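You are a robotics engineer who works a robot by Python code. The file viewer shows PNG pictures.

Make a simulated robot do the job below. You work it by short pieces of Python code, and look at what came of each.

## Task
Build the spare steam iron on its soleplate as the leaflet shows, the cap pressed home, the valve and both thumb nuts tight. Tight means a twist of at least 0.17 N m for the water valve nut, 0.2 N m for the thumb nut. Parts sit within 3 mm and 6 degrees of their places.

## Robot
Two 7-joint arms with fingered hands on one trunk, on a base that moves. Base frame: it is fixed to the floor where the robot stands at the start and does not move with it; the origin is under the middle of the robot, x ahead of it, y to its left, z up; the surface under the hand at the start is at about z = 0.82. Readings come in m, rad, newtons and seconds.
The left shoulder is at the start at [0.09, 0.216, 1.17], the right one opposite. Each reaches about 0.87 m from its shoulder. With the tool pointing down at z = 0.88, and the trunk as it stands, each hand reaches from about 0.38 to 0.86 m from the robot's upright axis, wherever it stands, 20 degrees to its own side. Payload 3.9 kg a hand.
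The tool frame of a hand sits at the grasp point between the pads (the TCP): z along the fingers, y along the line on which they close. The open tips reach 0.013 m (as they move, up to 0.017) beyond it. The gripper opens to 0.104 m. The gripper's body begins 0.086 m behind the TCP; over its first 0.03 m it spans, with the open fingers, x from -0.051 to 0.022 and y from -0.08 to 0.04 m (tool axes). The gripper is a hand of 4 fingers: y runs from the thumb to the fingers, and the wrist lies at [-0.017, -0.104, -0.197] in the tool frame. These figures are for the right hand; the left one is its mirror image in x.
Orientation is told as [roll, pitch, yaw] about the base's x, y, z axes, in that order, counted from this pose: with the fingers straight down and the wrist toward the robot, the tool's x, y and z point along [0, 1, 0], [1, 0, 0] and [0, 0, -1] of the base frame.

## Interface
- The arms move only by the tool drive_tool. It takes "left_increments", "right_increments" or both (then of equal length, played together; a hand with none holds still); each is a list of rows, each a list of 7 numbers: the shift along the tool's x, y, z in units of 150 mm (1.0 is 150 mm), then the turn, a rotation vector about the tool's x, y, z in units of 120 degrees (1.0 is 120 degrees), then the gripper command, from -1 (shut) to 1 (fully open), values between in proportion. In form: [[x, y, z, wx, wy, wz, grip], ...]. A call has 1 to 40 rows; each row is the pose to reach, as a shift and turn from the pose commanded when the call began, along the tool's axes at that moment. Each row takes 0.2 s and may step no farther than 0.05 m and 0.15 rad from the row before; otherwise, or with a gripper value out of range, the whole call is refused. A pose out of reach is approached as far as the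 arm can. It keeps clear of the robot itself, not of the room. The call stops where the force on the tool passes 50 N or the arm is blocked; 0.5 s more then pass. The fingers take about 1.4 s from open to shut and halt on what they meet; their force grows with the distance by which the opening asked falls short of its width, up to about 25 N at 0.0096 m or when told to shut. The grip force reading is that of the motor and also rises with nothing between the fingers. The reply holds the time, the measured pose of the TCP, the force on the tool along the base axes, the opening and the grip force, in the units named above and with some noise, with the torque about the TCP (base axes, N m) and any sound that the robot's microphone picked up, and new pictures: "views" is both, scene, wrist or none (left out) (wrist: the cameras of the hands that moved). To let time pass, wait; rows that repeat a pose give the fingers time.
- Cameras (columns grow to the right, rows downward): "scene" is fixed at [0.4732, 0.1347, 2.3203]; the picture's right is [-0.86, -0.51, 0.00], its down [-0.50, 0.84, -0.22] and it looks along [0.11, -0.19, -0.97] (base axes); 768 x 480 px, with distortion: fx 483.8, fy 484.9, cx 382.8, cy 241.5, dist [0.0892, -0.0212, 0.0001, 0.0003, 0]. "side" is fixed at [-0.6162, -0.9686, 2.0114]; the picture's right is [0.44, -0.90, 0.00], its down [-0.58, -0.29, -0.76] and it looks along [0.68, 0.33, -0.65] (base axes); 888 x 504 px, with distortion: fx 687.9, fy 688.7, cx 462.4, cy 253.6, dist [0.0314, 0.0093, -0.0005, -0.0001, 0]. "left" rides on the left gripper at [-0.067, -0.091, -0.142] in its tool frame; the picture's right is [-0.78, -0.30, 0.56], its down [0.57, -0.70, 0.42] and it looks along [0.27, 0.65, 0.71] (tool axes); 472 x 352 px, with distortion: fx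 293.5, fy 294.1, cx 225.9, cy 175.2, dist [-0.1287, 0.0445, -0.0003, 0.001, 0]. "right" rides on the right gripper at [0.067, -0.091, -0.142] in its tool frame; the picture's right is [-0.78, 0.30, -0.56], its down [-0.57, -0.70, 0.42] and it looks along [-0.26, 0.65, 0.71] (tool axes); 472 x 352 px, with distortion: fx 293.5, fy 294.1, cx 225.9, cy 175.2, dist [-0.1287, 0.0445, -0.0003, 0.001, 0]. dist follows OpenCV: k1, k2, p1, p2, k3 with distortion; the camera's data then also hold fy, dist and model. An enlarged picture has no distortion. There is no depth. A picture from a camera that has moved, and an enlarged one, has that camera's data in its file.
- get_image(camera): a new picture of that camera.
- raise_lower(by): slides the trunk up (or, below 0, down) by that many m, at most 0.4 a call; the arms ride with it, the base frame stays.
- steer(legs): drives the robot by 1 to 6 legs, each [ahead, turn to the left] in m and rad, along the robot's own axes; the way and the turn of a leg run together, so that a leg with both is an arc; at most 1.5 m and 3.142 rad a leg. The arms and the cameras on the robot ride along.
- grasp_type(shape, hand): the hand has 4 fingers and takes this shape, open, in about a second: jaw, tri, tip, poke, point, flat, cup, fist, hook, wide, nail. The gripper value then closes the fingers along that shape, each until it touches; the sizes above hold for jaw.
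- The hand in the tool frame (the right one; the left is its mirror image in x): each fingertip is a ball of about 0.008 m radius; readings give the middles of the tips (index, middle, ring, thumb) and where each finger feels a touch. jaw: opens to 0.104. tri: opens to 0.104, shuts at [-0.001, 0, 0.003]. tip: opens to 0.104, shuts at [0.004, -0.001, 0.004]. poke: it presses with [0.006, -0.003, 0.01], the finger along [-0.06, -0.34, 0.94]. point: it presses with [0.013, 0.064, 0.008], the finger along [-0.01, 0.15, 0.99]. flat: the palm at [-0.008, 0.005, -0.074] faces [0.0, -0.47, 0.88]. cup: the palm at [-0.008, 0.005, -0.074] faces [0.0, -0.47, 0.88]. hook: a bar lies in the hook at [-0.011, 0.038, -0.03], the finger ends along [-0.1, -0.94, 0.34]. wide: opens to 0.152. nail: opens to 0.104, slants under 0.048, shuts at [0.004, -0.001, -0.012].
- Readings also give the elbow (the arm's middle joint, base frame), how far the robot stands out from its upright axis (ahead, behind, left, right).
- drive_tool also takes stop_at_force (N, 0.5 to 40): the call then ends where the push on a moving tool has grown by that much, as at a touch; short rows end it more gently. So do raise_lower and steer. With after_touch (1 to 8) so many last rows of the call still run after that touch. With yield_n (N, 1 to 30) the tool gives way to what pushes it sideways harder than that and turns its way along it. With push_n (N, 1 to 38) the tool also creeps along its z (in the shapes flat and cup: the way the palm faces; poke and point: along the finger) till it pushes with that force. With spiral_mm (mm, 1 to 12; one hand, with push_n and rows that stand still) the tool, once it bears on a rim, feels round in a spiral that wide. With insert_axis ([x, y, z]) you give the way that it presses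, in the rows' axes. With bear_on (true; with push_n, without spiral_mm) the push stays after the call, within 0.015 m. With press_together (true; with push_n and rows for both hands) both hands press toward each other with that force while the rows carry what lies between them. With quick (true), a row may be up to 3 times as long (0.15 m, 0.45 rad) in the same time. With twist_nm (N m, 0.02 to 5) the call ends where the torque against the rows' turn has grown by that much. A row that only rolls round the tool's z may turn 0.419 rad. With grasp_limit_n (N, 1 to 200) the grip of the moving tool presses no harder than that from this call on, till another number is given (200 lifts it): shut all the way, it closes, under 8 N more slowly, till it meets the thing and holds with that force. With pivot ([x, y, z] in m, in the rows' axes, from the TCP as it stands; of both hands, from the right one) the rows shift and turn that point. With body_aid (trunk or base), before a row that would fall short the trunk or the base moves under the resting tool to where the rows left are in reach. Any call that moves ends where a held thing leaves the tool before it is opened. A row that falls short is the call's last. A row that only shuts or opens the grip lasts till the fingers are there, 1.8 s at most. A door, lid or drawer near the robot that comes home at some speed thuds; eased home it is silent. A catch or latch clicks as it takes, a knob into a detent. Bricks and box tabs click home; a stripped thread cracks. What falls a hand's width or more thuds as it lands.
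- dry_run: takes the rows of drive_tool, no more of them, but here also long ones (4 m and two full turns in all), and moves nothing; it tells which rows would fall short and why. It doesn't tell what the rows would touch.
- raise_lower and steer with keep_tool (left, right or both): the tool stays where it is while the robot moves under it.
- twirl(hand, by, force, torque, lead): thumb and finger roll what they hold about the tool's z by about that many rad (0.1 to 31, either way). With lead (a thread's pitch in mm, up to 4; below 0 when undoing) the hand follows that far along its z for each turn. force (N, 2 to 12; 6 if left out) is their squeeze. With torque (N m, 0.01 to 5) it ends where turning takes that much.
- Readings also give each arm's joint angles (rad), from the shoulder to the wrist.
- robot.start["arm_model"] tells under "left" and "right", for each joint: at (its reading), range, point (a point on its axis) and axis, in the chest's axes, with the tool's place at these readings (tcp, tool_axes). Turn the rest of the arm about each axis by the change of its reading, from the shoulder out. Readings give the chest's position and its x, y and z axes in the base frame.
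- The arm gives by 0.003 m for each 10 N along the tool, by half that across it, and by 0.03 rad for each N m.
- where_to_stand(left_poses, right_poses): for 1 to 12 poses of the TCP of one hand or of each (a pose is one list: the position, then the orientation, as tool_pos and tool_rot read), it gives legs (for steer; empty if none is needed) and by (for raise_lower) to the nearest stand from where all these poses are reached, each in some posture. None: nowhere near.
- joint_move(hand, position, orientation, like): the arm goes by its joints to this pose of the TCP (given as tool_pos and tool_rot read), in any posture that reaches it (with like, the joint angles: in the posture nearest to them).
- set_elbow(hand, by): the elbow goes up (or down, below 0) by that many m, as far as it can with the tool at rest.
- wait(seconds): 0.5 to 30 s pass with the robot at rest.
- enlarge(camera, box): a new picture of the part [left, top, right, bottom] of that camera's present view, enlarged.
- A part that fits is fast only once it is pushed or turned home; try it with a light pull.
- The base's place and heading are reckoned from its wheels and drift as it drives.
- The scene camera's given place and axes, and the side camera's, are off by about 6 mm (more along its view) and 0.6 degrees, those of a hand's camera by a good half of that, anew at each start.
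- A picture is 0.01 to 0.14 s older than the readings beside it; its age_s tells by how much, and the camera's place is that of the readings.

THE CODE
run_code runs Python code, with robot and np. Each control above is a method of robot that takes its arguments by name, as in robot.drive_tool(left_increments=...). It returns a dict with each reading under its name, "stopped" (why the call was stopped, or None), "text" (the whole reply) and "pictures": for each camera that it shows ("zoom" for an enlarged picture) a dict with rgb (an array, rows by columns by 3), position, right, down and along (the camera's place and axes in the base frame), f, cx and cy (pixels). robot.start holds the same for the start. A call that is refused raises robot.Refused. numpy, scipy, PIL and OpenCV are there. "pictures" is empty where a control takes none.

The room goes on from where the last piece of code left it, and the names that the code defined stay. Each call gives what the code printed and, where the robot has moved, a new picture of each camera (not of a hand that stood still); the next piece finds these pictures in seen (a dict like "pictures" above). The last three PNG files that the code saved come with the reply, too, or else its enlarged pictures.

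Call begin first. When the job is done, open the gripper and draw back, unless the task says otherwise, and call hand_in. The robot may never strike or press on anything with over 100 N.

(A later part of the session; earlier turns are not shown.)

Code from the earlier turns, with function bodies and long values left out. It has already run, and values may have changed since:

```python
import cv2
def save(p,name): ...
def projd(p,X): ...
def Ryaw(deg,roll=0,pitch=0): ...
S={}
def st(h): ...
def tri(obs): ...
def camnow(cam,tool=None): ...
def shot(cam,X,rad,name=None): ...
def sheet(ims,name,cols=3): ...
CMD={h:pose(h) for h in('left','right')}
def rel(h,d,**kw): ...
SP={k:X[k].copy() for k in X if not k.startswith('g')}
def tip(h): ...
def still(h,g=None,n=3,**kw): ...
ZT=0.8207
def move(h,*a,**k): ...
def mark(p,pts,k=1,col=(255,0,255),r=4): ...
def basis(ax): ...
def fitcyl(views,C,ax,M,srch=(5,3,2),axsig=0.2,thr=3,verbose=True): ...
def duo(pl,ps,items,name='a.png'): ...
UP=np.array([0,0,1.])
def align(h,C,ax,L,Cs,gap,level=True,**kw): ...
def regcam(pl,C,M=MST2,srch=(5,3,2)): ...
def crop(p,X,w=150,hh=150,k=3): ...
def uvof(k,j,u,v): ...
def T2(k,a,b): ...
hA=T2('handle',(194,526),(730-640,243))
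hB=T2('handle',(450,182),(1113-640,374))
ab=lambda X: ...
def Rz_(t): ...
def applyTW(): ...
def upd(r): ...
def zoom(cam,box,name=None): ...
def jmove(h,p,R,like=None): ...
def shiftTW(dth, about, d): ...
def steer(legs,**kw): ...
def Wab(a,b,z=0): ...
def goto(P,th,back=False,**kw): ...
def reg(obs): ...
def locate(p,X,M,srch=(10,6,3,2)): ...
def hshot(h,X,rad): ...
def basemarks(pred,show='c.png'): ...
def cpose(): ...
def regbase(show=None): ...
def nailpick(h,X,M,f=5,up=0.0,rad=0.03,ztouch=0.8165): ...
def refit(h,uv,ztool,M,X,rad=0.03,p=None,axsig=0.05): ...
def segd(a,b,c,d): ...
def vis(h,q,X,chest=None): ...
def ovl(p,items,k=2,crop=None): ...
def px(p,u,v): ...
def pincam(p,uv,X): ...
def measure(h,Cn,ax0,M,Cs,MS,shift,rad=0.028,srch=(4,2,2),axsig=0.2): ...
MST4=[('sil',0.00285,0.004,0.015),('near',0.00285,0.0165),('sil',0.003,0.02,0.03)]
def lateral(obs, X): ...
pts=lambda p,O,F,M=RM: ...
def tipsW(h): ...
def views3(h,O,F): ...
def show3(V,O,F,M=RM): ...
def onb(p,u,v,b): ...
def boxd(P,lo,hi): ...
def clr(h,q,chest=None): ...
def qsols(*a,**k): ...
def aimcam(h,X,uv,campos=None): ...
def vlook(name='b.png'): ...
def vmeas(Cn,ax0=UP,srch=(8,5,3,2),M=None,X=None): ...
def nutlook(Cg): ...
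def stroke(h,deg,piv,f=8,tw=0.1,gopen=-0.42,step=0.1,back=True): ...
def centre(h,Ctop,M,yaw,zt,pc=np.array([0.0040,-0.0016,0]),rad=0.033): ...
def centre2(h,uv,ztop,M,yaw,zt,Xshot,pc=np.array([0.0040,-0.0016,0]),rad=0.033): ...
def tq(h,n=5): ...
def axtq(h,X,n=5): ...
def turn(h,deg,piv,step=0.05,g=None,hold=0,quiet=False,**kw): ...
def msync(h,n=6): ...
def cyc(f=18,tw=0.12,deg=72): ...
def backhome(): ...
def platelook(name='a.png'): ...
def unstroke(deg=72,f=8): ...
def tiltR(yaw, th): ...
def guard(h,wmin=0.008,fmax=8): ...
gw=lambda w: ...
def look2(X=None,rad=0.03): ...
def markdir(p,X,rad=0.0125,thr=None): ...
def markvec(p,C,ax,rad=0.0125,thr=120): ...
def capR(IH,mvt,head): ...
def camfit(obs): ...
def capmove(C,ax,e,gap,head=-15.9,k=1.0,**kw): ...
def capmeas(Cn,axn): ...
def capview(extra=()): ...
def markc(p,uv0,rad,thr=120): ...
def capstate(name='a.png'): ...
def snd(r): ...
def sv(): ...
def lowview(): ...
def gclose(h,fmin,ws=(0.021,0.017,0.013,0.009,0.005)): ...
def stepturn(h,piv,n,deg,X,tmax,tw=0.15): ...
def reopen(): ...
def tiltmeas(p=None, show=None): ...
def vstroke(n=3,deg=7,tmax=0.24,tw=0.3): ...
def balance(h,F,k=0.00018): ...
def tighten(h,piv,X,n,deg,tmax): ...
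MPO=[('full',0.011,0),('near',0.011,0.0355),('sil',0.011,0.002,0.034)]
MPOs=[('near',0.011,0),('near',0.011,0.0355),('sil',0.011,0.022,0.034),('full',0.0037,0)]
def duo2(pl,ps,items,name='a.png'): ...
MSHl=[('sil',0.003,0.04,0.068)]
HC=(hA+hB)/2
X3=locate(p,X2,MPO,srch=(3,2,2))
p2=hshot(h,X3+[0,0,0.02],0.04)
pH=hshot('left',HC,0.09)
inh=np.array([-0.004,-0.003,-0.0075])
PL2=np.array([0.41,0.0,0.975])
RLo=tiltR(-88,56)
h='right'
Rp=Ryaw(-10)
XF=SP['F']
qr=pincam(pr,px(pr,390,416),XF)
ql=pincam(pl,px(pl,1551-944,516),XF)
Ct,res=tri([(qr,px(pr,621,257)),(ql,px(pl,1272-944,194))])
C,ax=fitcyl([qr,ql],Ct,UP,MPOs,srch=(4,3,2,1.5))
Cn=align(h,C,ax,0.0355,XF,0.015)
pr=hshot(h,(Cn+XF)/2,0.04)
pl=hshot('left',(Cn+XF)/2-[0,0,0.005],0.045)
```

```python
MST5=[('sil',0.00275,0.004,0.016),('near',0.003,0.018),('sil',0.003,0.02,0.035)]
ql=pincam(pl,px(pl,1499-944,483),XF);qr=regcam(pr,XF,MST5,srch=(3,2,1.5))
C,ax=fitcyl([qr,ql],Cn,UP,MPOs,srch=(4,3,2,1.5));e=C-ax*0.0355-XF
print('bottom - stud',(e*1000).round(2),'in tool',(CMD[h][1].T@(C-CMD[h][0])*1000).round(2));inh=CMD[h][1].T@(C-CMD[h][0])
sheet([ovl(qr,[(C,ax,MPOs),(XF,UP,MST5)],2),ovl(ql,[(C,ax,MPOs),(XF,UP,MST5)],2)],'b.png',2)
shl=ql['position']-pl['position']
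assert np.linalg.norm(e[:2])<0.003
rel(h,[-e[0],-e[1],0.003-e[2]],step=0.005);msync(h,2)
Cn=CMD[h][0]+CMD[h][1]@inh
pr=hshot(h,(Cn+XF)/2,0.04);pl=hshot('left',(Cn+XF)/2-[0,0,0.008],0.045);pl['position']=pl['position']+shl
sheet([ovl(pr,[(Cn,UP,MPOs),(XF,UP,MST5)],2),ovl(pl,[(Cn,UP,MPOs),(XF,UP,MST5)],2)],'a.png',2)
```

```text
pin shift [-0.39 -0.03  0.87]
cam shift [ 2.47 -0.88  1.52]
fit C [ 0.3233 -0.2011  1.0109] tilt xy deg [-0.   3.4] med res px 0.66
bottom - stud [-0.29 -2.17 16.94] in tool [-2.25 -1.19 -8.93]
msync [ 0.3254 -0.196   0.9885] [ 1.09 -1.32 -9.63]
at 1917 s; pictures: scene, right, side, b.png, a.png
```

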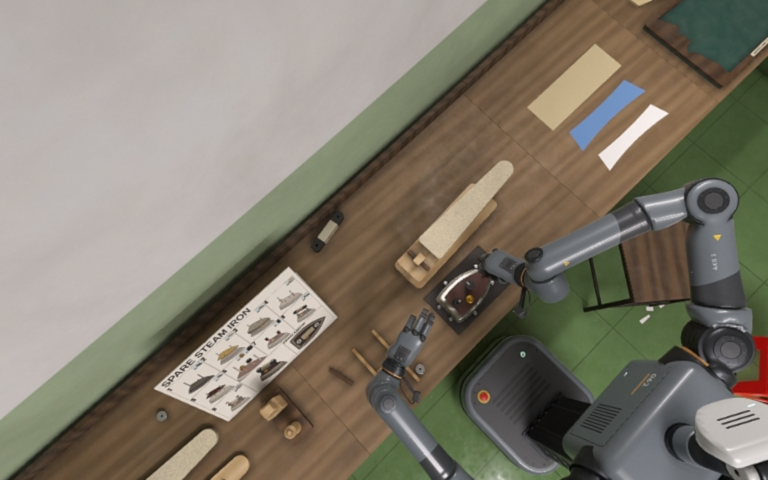

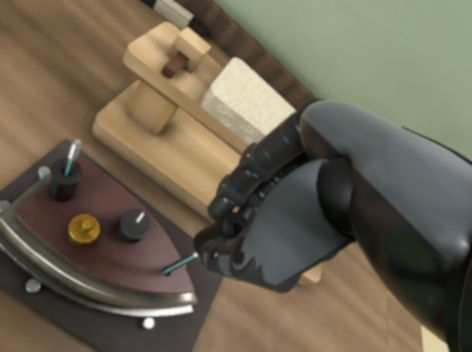

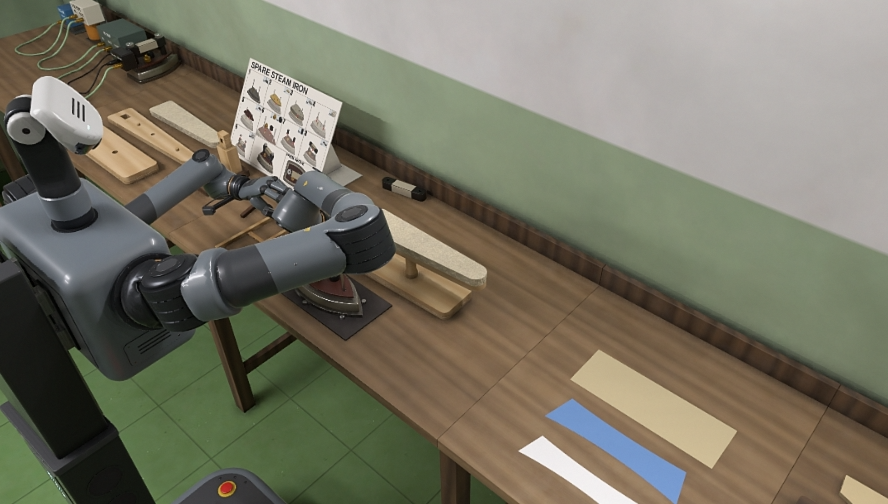

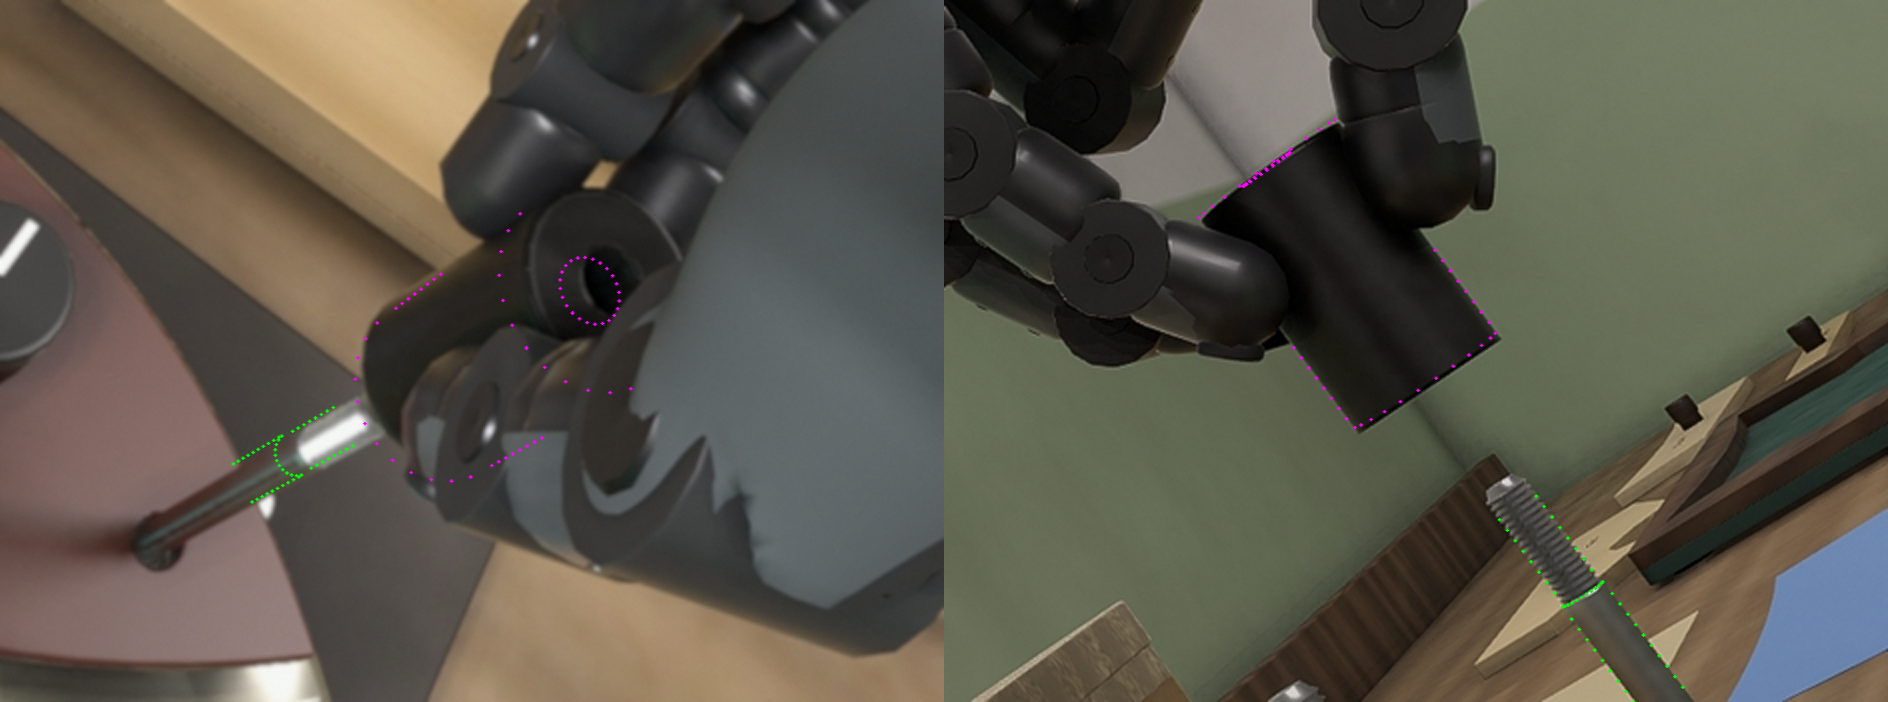

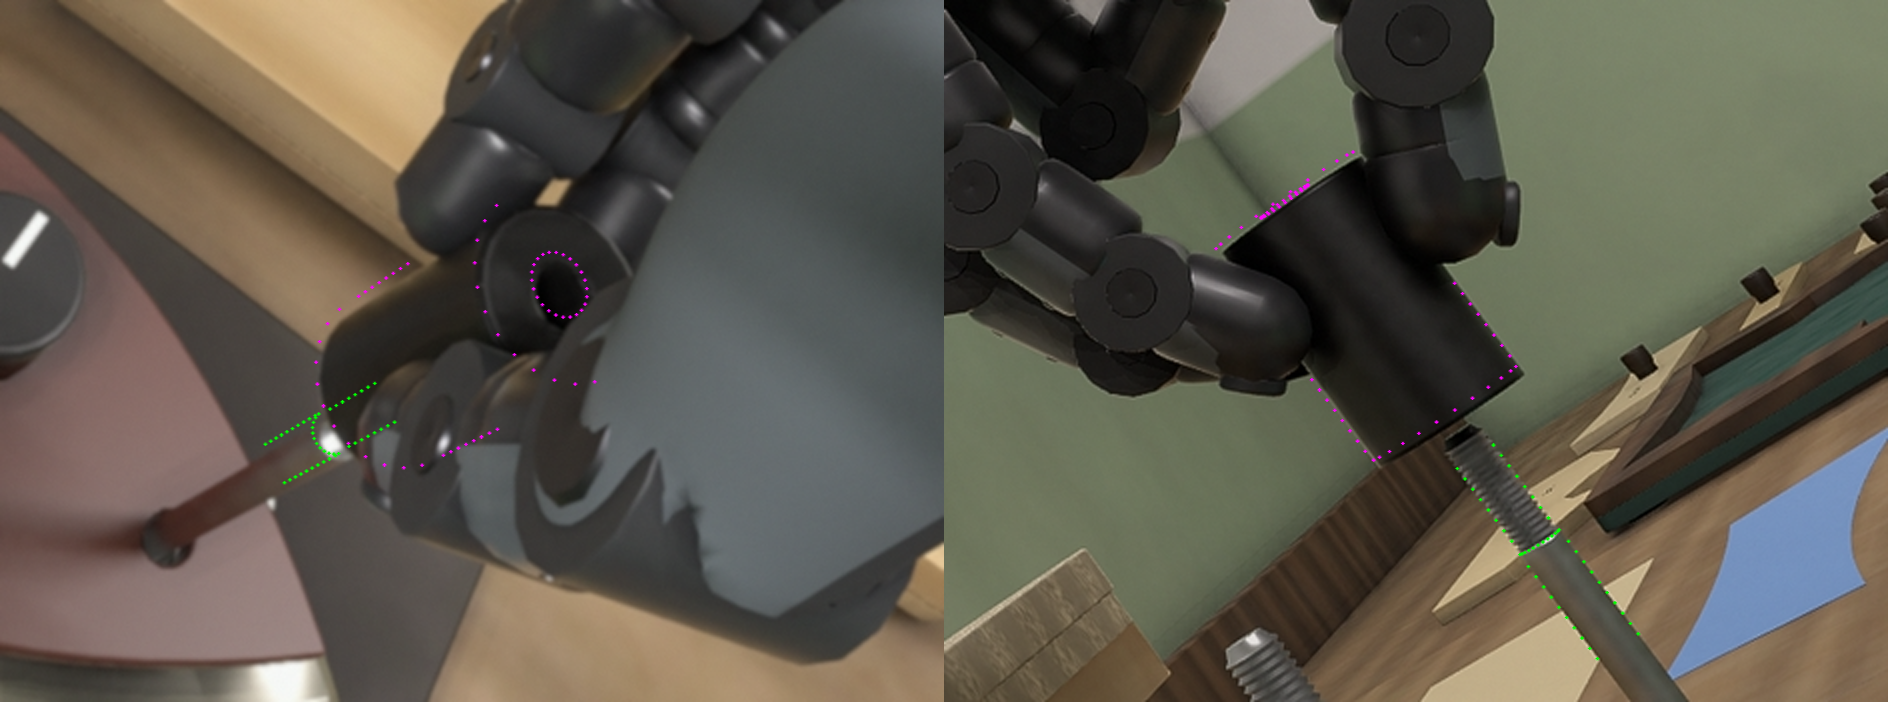

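```python
rel(h,[0,-0.002,0.017],step=0.005);msync(h,4)
Cn=CMD[h][0]+CMD[h][1]@inh;print(Cn)
pr=hshot(h,XF+[0,0,0.012],0.035);pl=hshot('left',(Cn+XF)/2-[0,0,0.008],0.045);pl['position']=pl['position']+shl
sheet([ovl(pr,[(Cn,UP,MPOs[:1])],2),ovl(pl,[(Cn,UP,MPOs),(XF,UP,MST5)],2)],'a.png',2)
```

```text
msync [ 0.3251 -0.1966  1.0046] [ 1.09 -1.32 -9.63]
[ 0.3233 -0.1988  1.0134]
at 1919 s; pictures: scene, right, side, a.png
```

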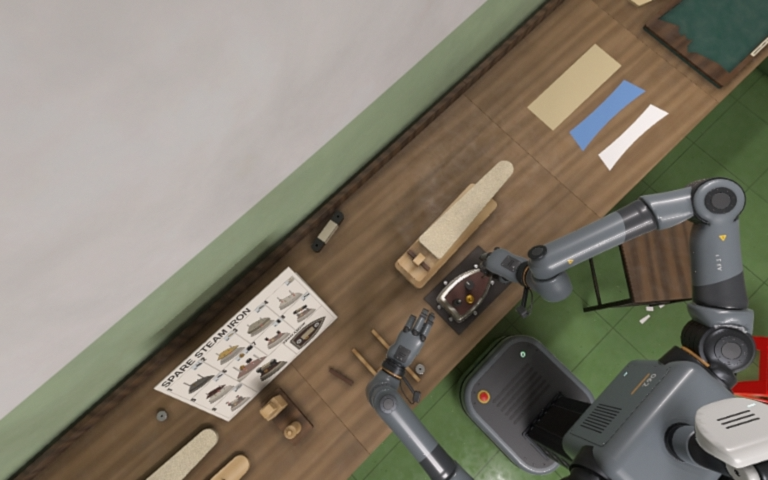

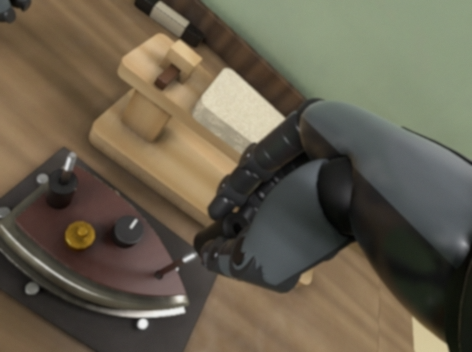

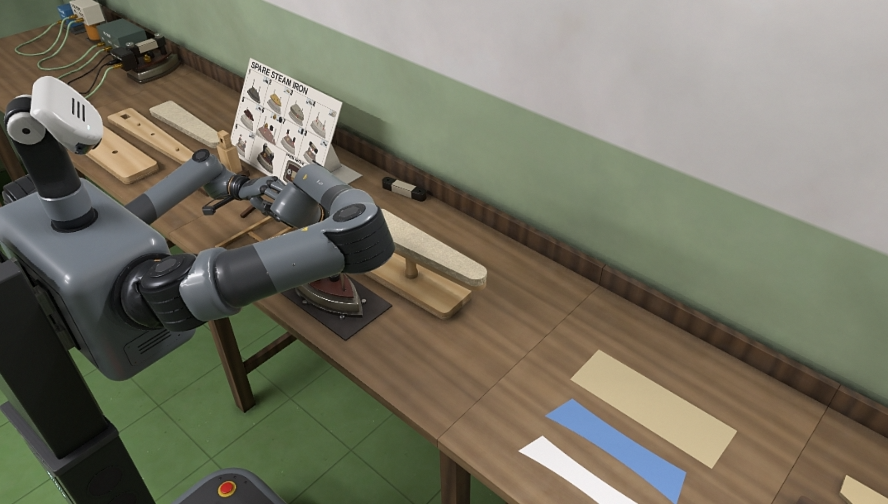

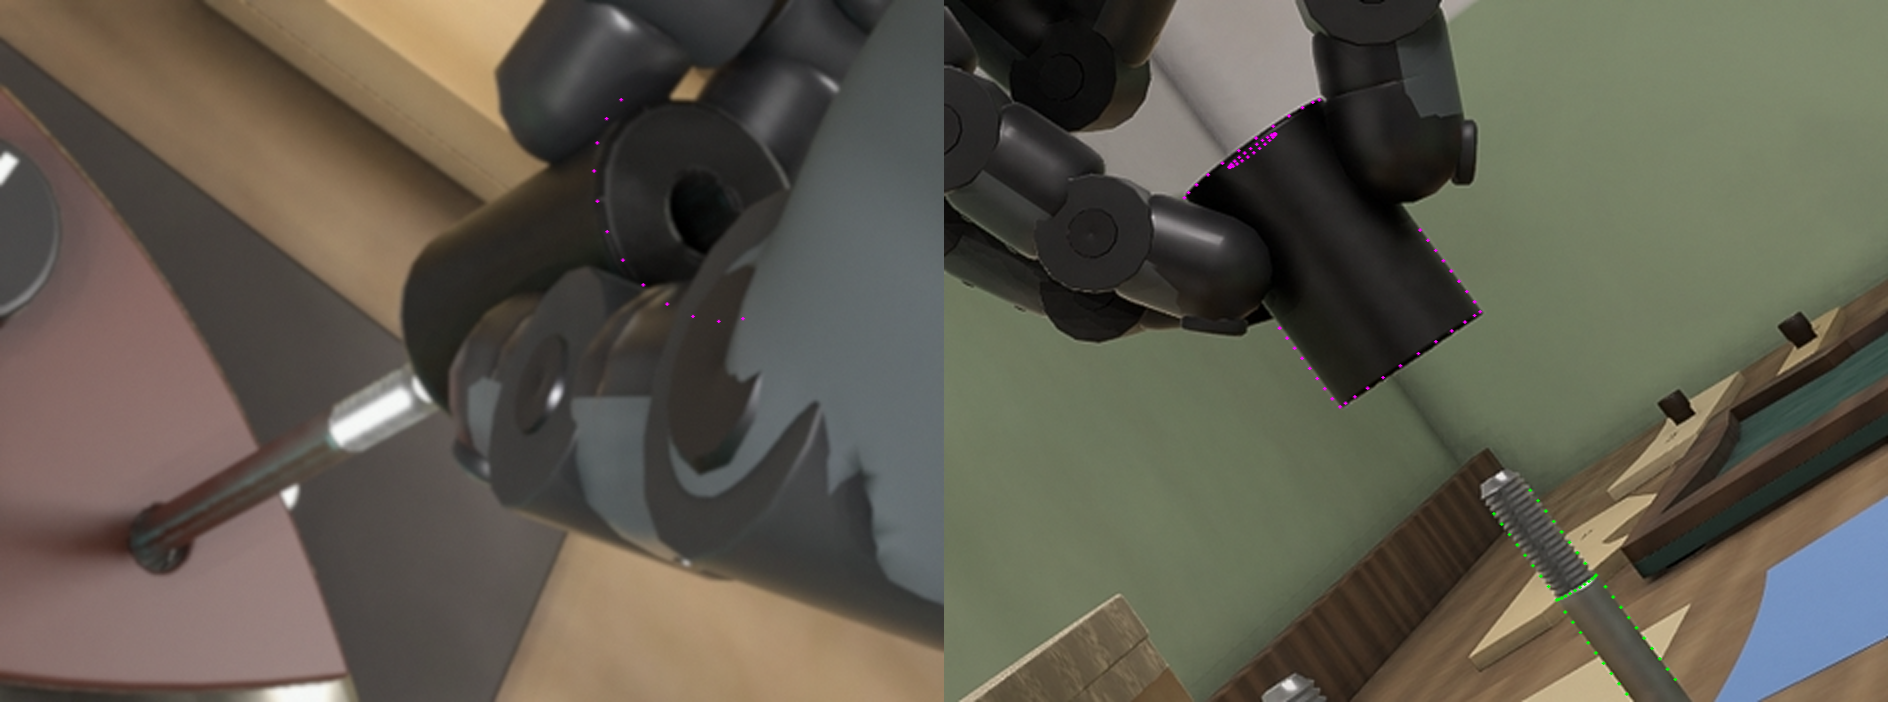

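```python
def nearpt(p,X,d,r):
    v=p['position']-X;v[2]=0;return X-[0,0,d]+r*v/np.linalg.norm(v)
qr=pincam(pr,px(pr,331,436),nearpt(pr,XF,0.018,0.003));ql=pincam(pl,px(pl,1493-944,478),XF)
Ct,res=tri([(qr,px(pr,703,211)),(ql,px(pl,1254-944,149))]);print(Ct,res)
C,ax=fitcyl([qr,ql],Ct,UP,MPOs,srch=(2,1.5,1));e=C-ax*0.0355-XF
print('bottom - stud',(e*1000).round(2),'in tool',(CMD[h][1].T@(C-CMD[h][0])*1000).round(2));inh=CMD[h][1].T@(C-CMD[h][0])
sheet([ovl(qr,[(C,ax,MPOs),(XF,UP,MST5+[('full',0.002,0)])],2),ovl(ql,[(C,ax,MPOs),(XF,UP,MST5)],2)],'b.png',2)
```

```text
pin shift [ 1.05  1.13 -0.05]
pin shift [-0.09  0.    0.04]
[ 0.323  -0.1982  1.0134] [0.0001 0.0001]
fit C [ 0.323  -0.1983  1.0135] tilt xy deg [-0.2  0.3] med res px 0.50
bottom - stud [-0.56  2.54 19.51] in tool [-1.78 -1.59 -9.04]
at 1919 s; pictures: b.png
```

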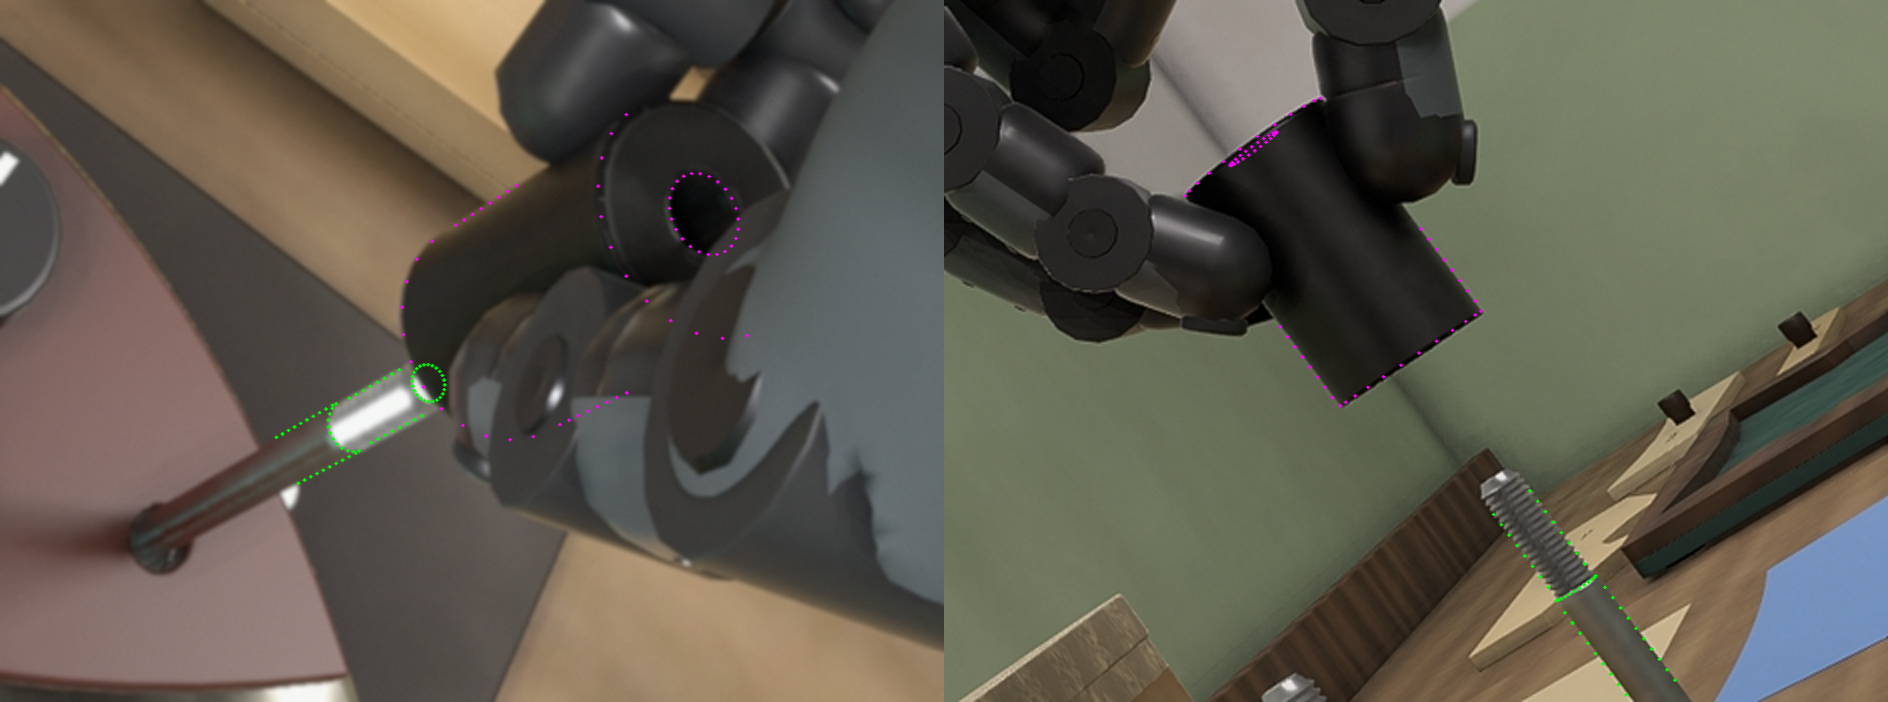

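```python
def meanpos(h,n=4):
    P=[]
    for i in range(n): still(h,n=1);P.append(S[h+'_tool_pos'])
    return np.mean(P,0)
def descend(h,xy,dz,n,f=2.5,step=0.002,k=0.7):
    # go down in n pieces, steering the measured xy to the target
    for i in range(n):
        m=meanpos(h,3);e=np.array(xy)-m[:2];print('  z %.4f err'%m[2],(e*1000).round(2),'F',S[h+'_ft_force'])
        r=rel(h,np.r_[k*e,-dz],step=step,stop_at_force=f)
        if r['stopped']:st(h);return True
    m=meanpos(h,3);print('  z %.4f err'%m[2],((np.array(xy)-m[:2])*1000).round(2));return False
xy=CMD[h][0][:2]-e[:2];z0=CMD[h][0][2]-e[2];print(xy,z0)
s=descend(h,xy,0.006,5)
pl=hshot('left',XF-[0,0,0.008],0.045);pl['position']=pl['position']+shl;msync(h,2);Cn=CMD[h][0]+CMD[h][1]@inh
pr=hshot(h,XF-[0,0,0.01],0.04)
sheet([ovl(pr,[(Cn,UP,MPOs),(XF,UP,MSHl)],2),ovl(pl,[(Cn,UP,MPOs),(XF,UP,MST5)],2)],'a.png',2)
```

```text
[ 0.3256 -0.1992] 0.9850367768511324
  z 1.0045 err [ 0.59 -2.61] F [-1.1, -0.1, 0.4]
  z 0.9973 err [-0.82 -0.63] F [-0.5, -0.3, 0.1]
  z 0.9921 err [-0.18  0.51] F [0.2, 1.2, -0.7]
  z 0.9865 err [-0.69  1.  ] F [-0.2, 0.4, -0.1]
  z 0.9808 err [-0.03 -0.19] F [-0.1, 1.1, -1.0]
  z 0.9740 err [-1.04 -1.44]
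msync [ 0.3267 -0.1977  0.9741] [ 1.09 -1.32 -9.63]
at 1932 s; pictures: scene, right, side, a.png
```

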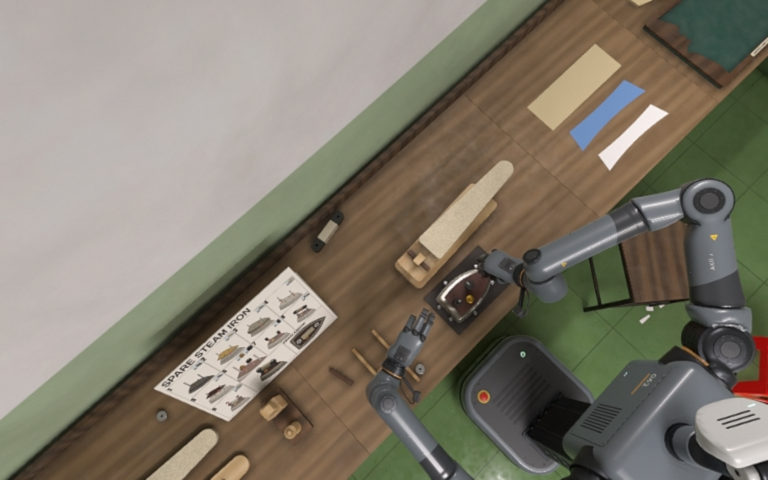

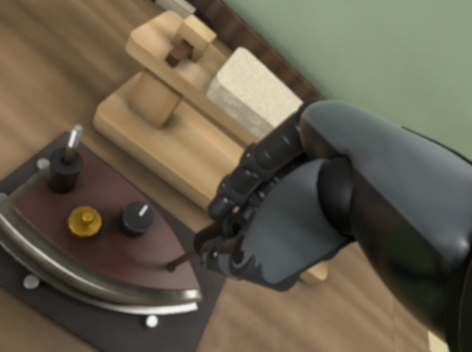

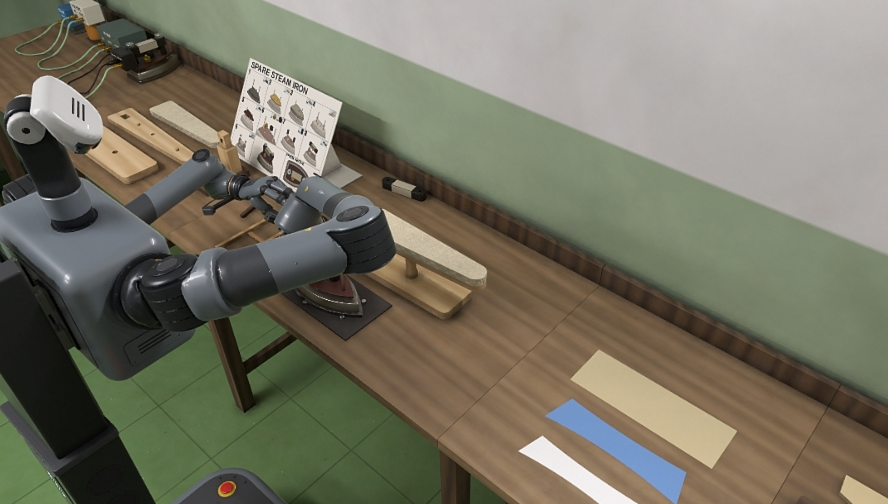

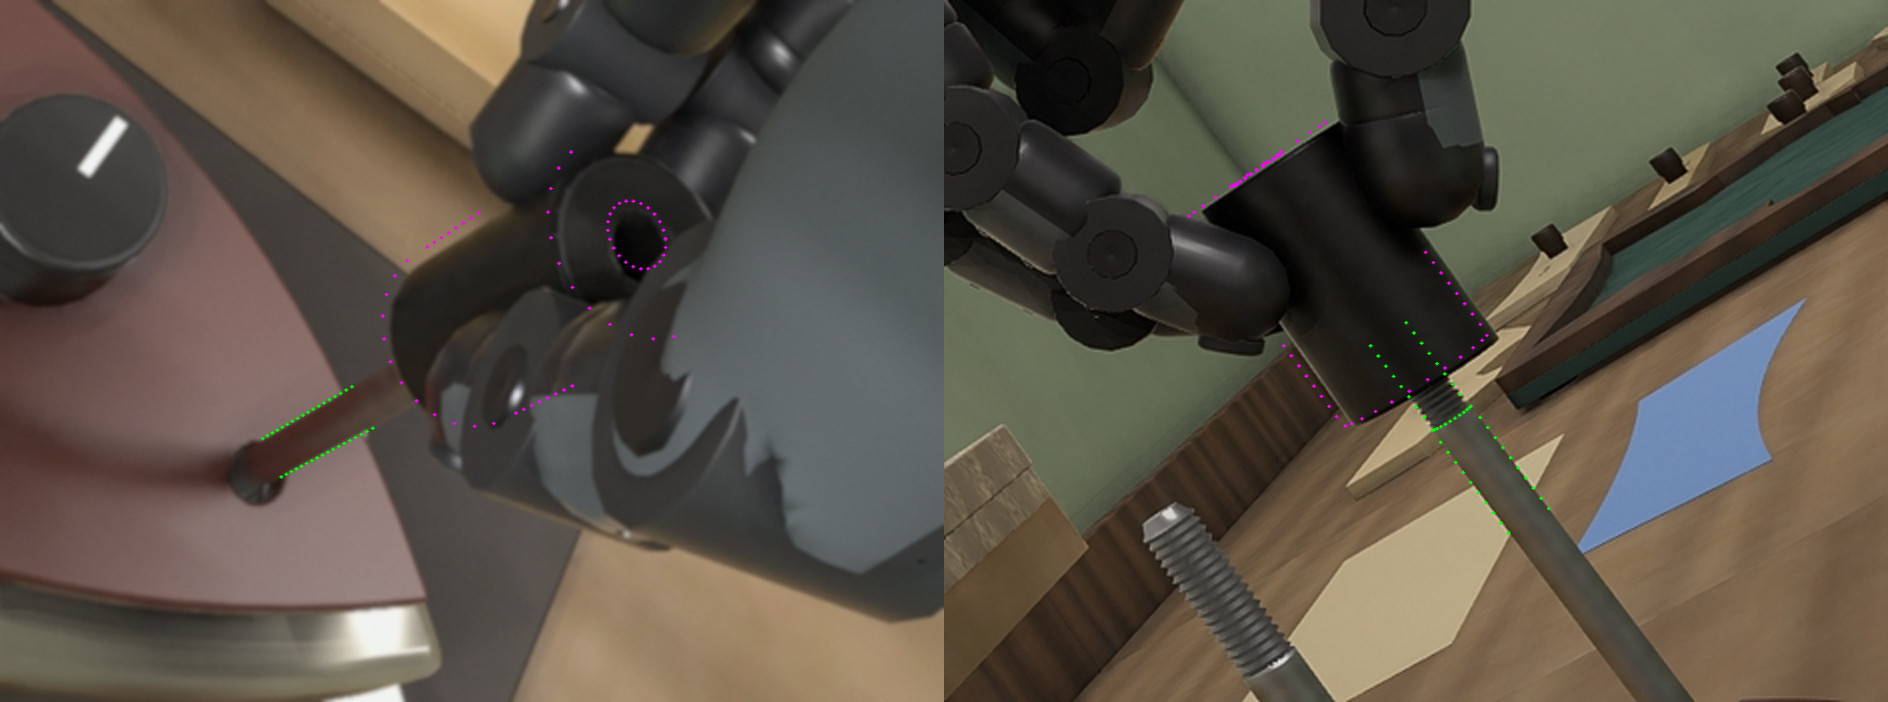

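```python
for i in range(4):
    r=rel(h,[0,0,-0.018],step=0.002,stop_at_force=3);st(h)
    if r['stopped']:break
msync(h,2);Cn=CMD[h][0]+CMD[h][1]@inh;print('gap',(Cn[2]-0.0355-0.8815)*1000,Cn)
pl=hshot('left',Cn-[0,0,0.025],0.05);pl['position']=pl['position']+shl;pr=hshot(h,Cn-[0,0,0.025],0.05)
sheet([ovl(pr,[(Cn,UP,MPOs)],2),ovl(pl,[(Cn,UP,MPOs),(XF,UP,MST5)],2)],'a.png',2)
```

```text
right pos [ 0.3255 -0.1985  0.9551] rpy [ 1.09 -1.32 -9.63] F [-1.2, 0.2, -0.6] T [0.01, -0.04, 0.03] w 0.0124 gf 8.3 stop None
right pos [ 0.3247 -0.198   0.9381] rpy [ 1.09 -1.32 -9.63] F [1.3, -0.8, 0.4] T [-0.02, -0.02, 0.06] w 0.0114 gf 8.8 stop None
right pos [ 0.3251 -0.1981  0.9199] rpy [ 1.09 -1.32 -9.63] F [0.4, -0.4, 0.1] T [-0.01, 0.01, 0.0] w 0.0116 gf 8.1 stop None
STOPPED stopped in row 8 (right hand): the force on the tool changed by as much as was asked; the commanded pose now lies on the row's line, as far along as the tool got
right pos [ 0.3268 -0.1982  0.9108] rpy [ 1.09 -1.32 -9.63] F [0.1, 0.5, 1.6] T [0.01, -0.02, 0.01] w 0.0118 gf 9.5 stop stopped in row 8 (right hand): the force on the tool changed by as much as was asked; the commanded pose now lies on the row's line, as far along as the tool got
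msync [ 0.3249 -0.1987  0.9105] [ 1.09 -1.32 -9.63]
gap 2.467670946531886 [ 0.3228 -0.2003  0.9195]
at 1942 s; pictures: scene, right, side, a.png
```

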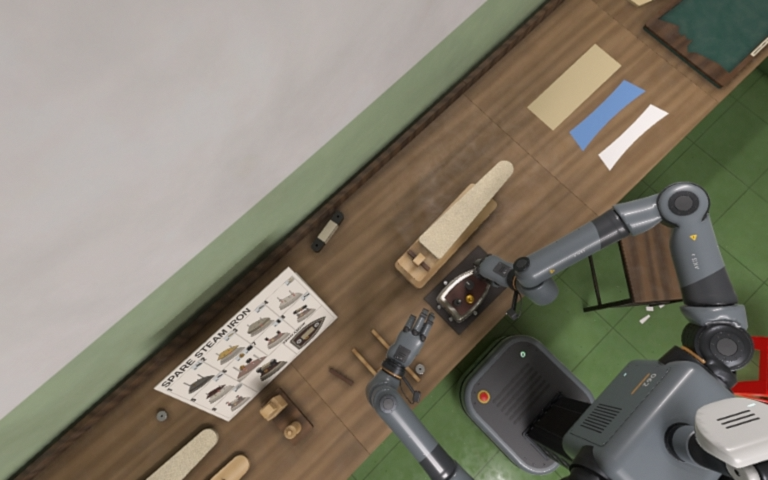

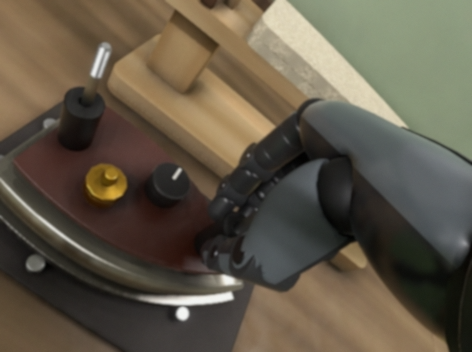

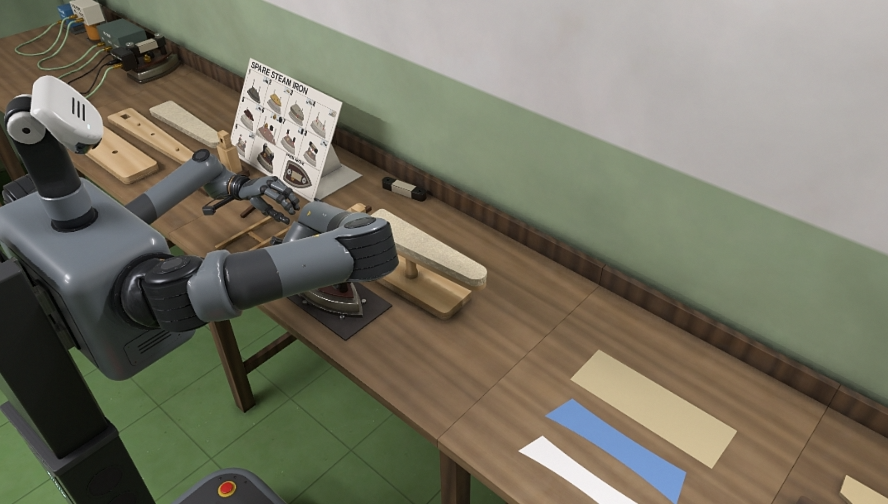

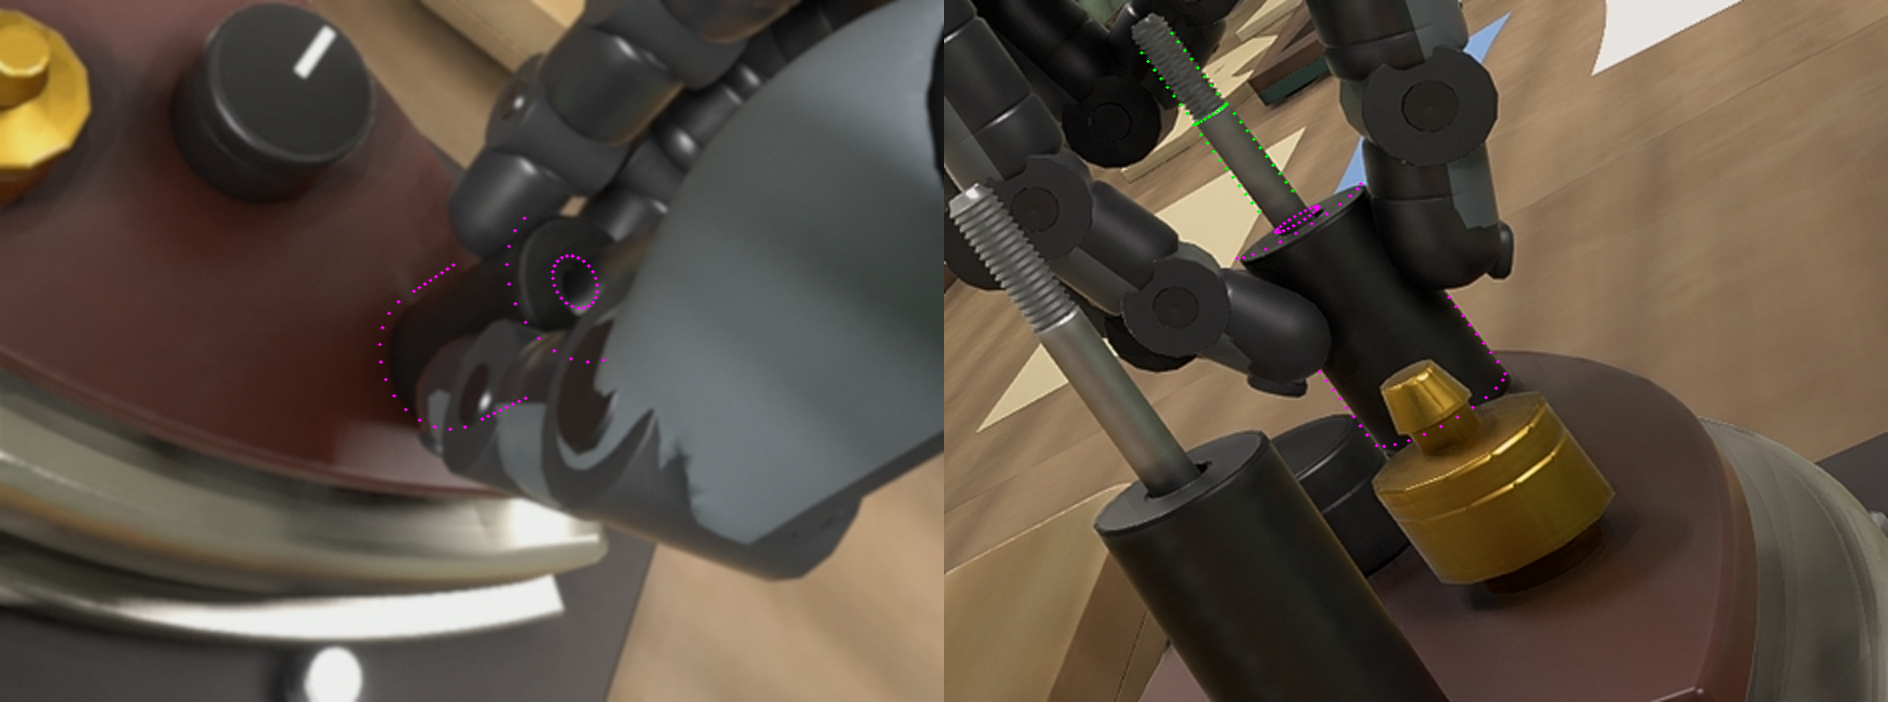

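```python
still(h,g=gw(0.024),n=4);still(h,g=gw(0.034),n=3);st(h);tip(h)
rel(h,[0,0,0.10],step=0.01,stop_at_force=5)
move(h,[0.14,-0.62,1.06],Ryaw(-45),via=[([0.30,-0.3,1.06],Ryaw(-25))],check=True)
XpR=np.r_[SP['R'][:2],0.917];XpF=np.r_[SP['F'][:2],0.917]
ps=shot('side',(XpR+XpF)/2,0.06);pl=hshot('left',(XpR+XpF)/2,0.05);pl['position']=pl['position']+shl
for X in(XpR,XpF): fitcyl([ps,pl],X,UP,MPOs,srch=(3,2,1.5))
sheet([ovl(pl,[(XpR,UP,MPOs),(XpF,UP,MPOs)],2,(900,700)),ovl(ps,[(XpR,UP,MPOs),(XpF,UP,MPOs)],2,(900,700))],'a.png',2)
```

```text
right pos [ 0.3244 -0.1985  0.9104] rpy [ 1.09 -1.32 -9.63] F [1.0, 0.3, -0.4] T [0.02, 0.01, -0.01] w 0.0333 gf 0.1 stop None
 tips [[0.0089, 0.0256, 0.0042], [-0.0117, 0.0252, 0.0035], [-0.0295, -0.0064, -0.0545], [0.0003, -0.0267, 0.0028]] touch None
fit C [ 0.3542 -0.0931  0.9178] tilt xy deg [-1.8  0.3] med res px 0.44
fit C [ 0.3232 -0.2004  0.9172] tilt xy deg [0.2 0.5] med res px 0.27
at 1952 s; pictures: scene, right, side, a.png
```

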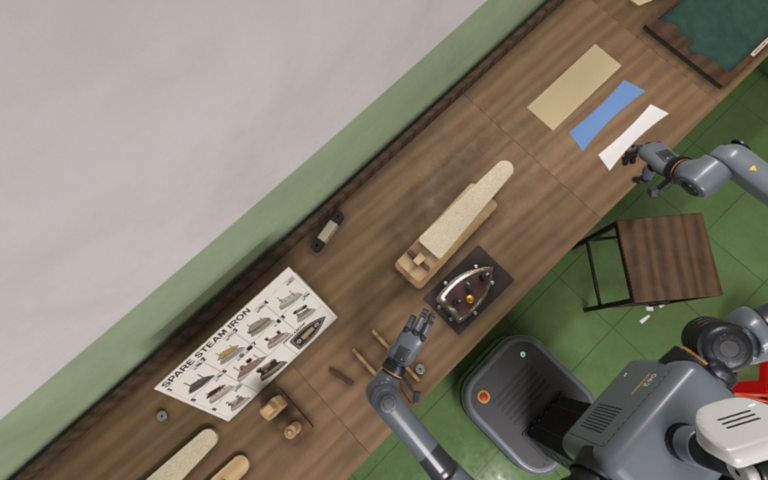

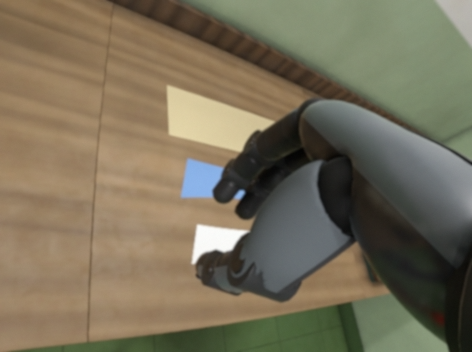

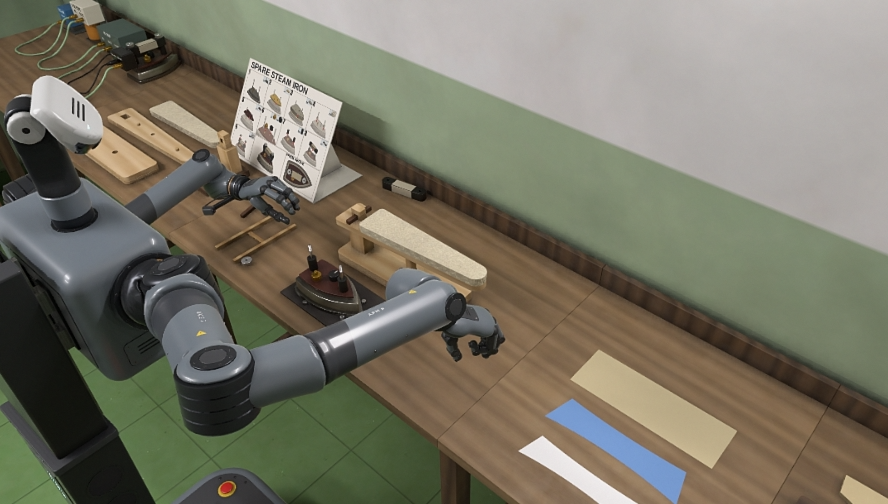

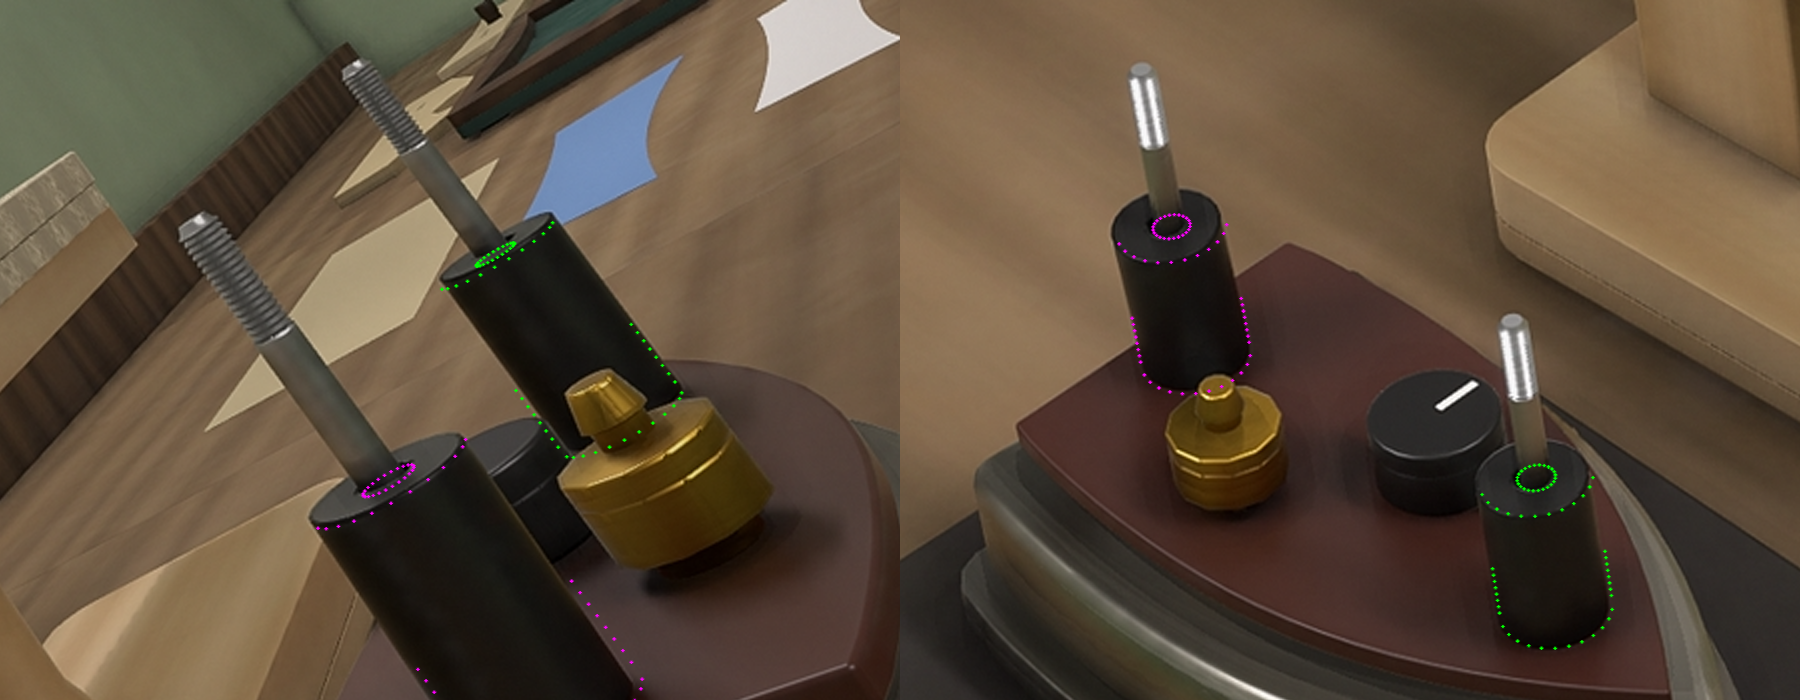

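```python
h='left'
move(h,[0.42,0.03,1.07],Ryaw(-4),via=[([0.41,0.01,1.05],tiltR(-70,30))],check=True)
steer([[0.2,0]])
dH=(hA-hB)/np.linalg.norm(hA-hB)
move(h,np.r_[(hA+dH*0.0)[:2]-[0.03,0],0.97],Ryaw(-4),via=[(np.r_[hA[:2]-[0.05,0],1.05],Ryaw(-4))],check=True);msync(h,3)
print(S['left_joint angles'],clr(h,S['left_joint angles']))
pH=hshot(h,HC,0.085);ps=shot('side',HC,0.08)
save(mark(pH,projd(pH,np.array([hA,hB,Wab(-0.2,0.474,ZT),Wab(-0.1,0.474,ZT),Wab(-0.2,0.474,0.878),Wab(-0.1,0.474,0.878)])),2),'a.png');save(ps,'b.png')
```

```text
base ab [ 0.0378 -0.2967] heading -14.62
msync [ 0.7787 -0.0368  0.9675] [ 0.1  -0.17 -4.02]
[0.724, 0.663, -0.651, 1.576, 0.447, -1.354, 0.923] {'board': 0.127, 'studs': 0.253, 'table': 0.208, 'leaflet': 0.069, 'rail': 0.24, 'wall': 0.135}
at 1961 s; pictures: scene, right, left, side, a.png, b.png
```

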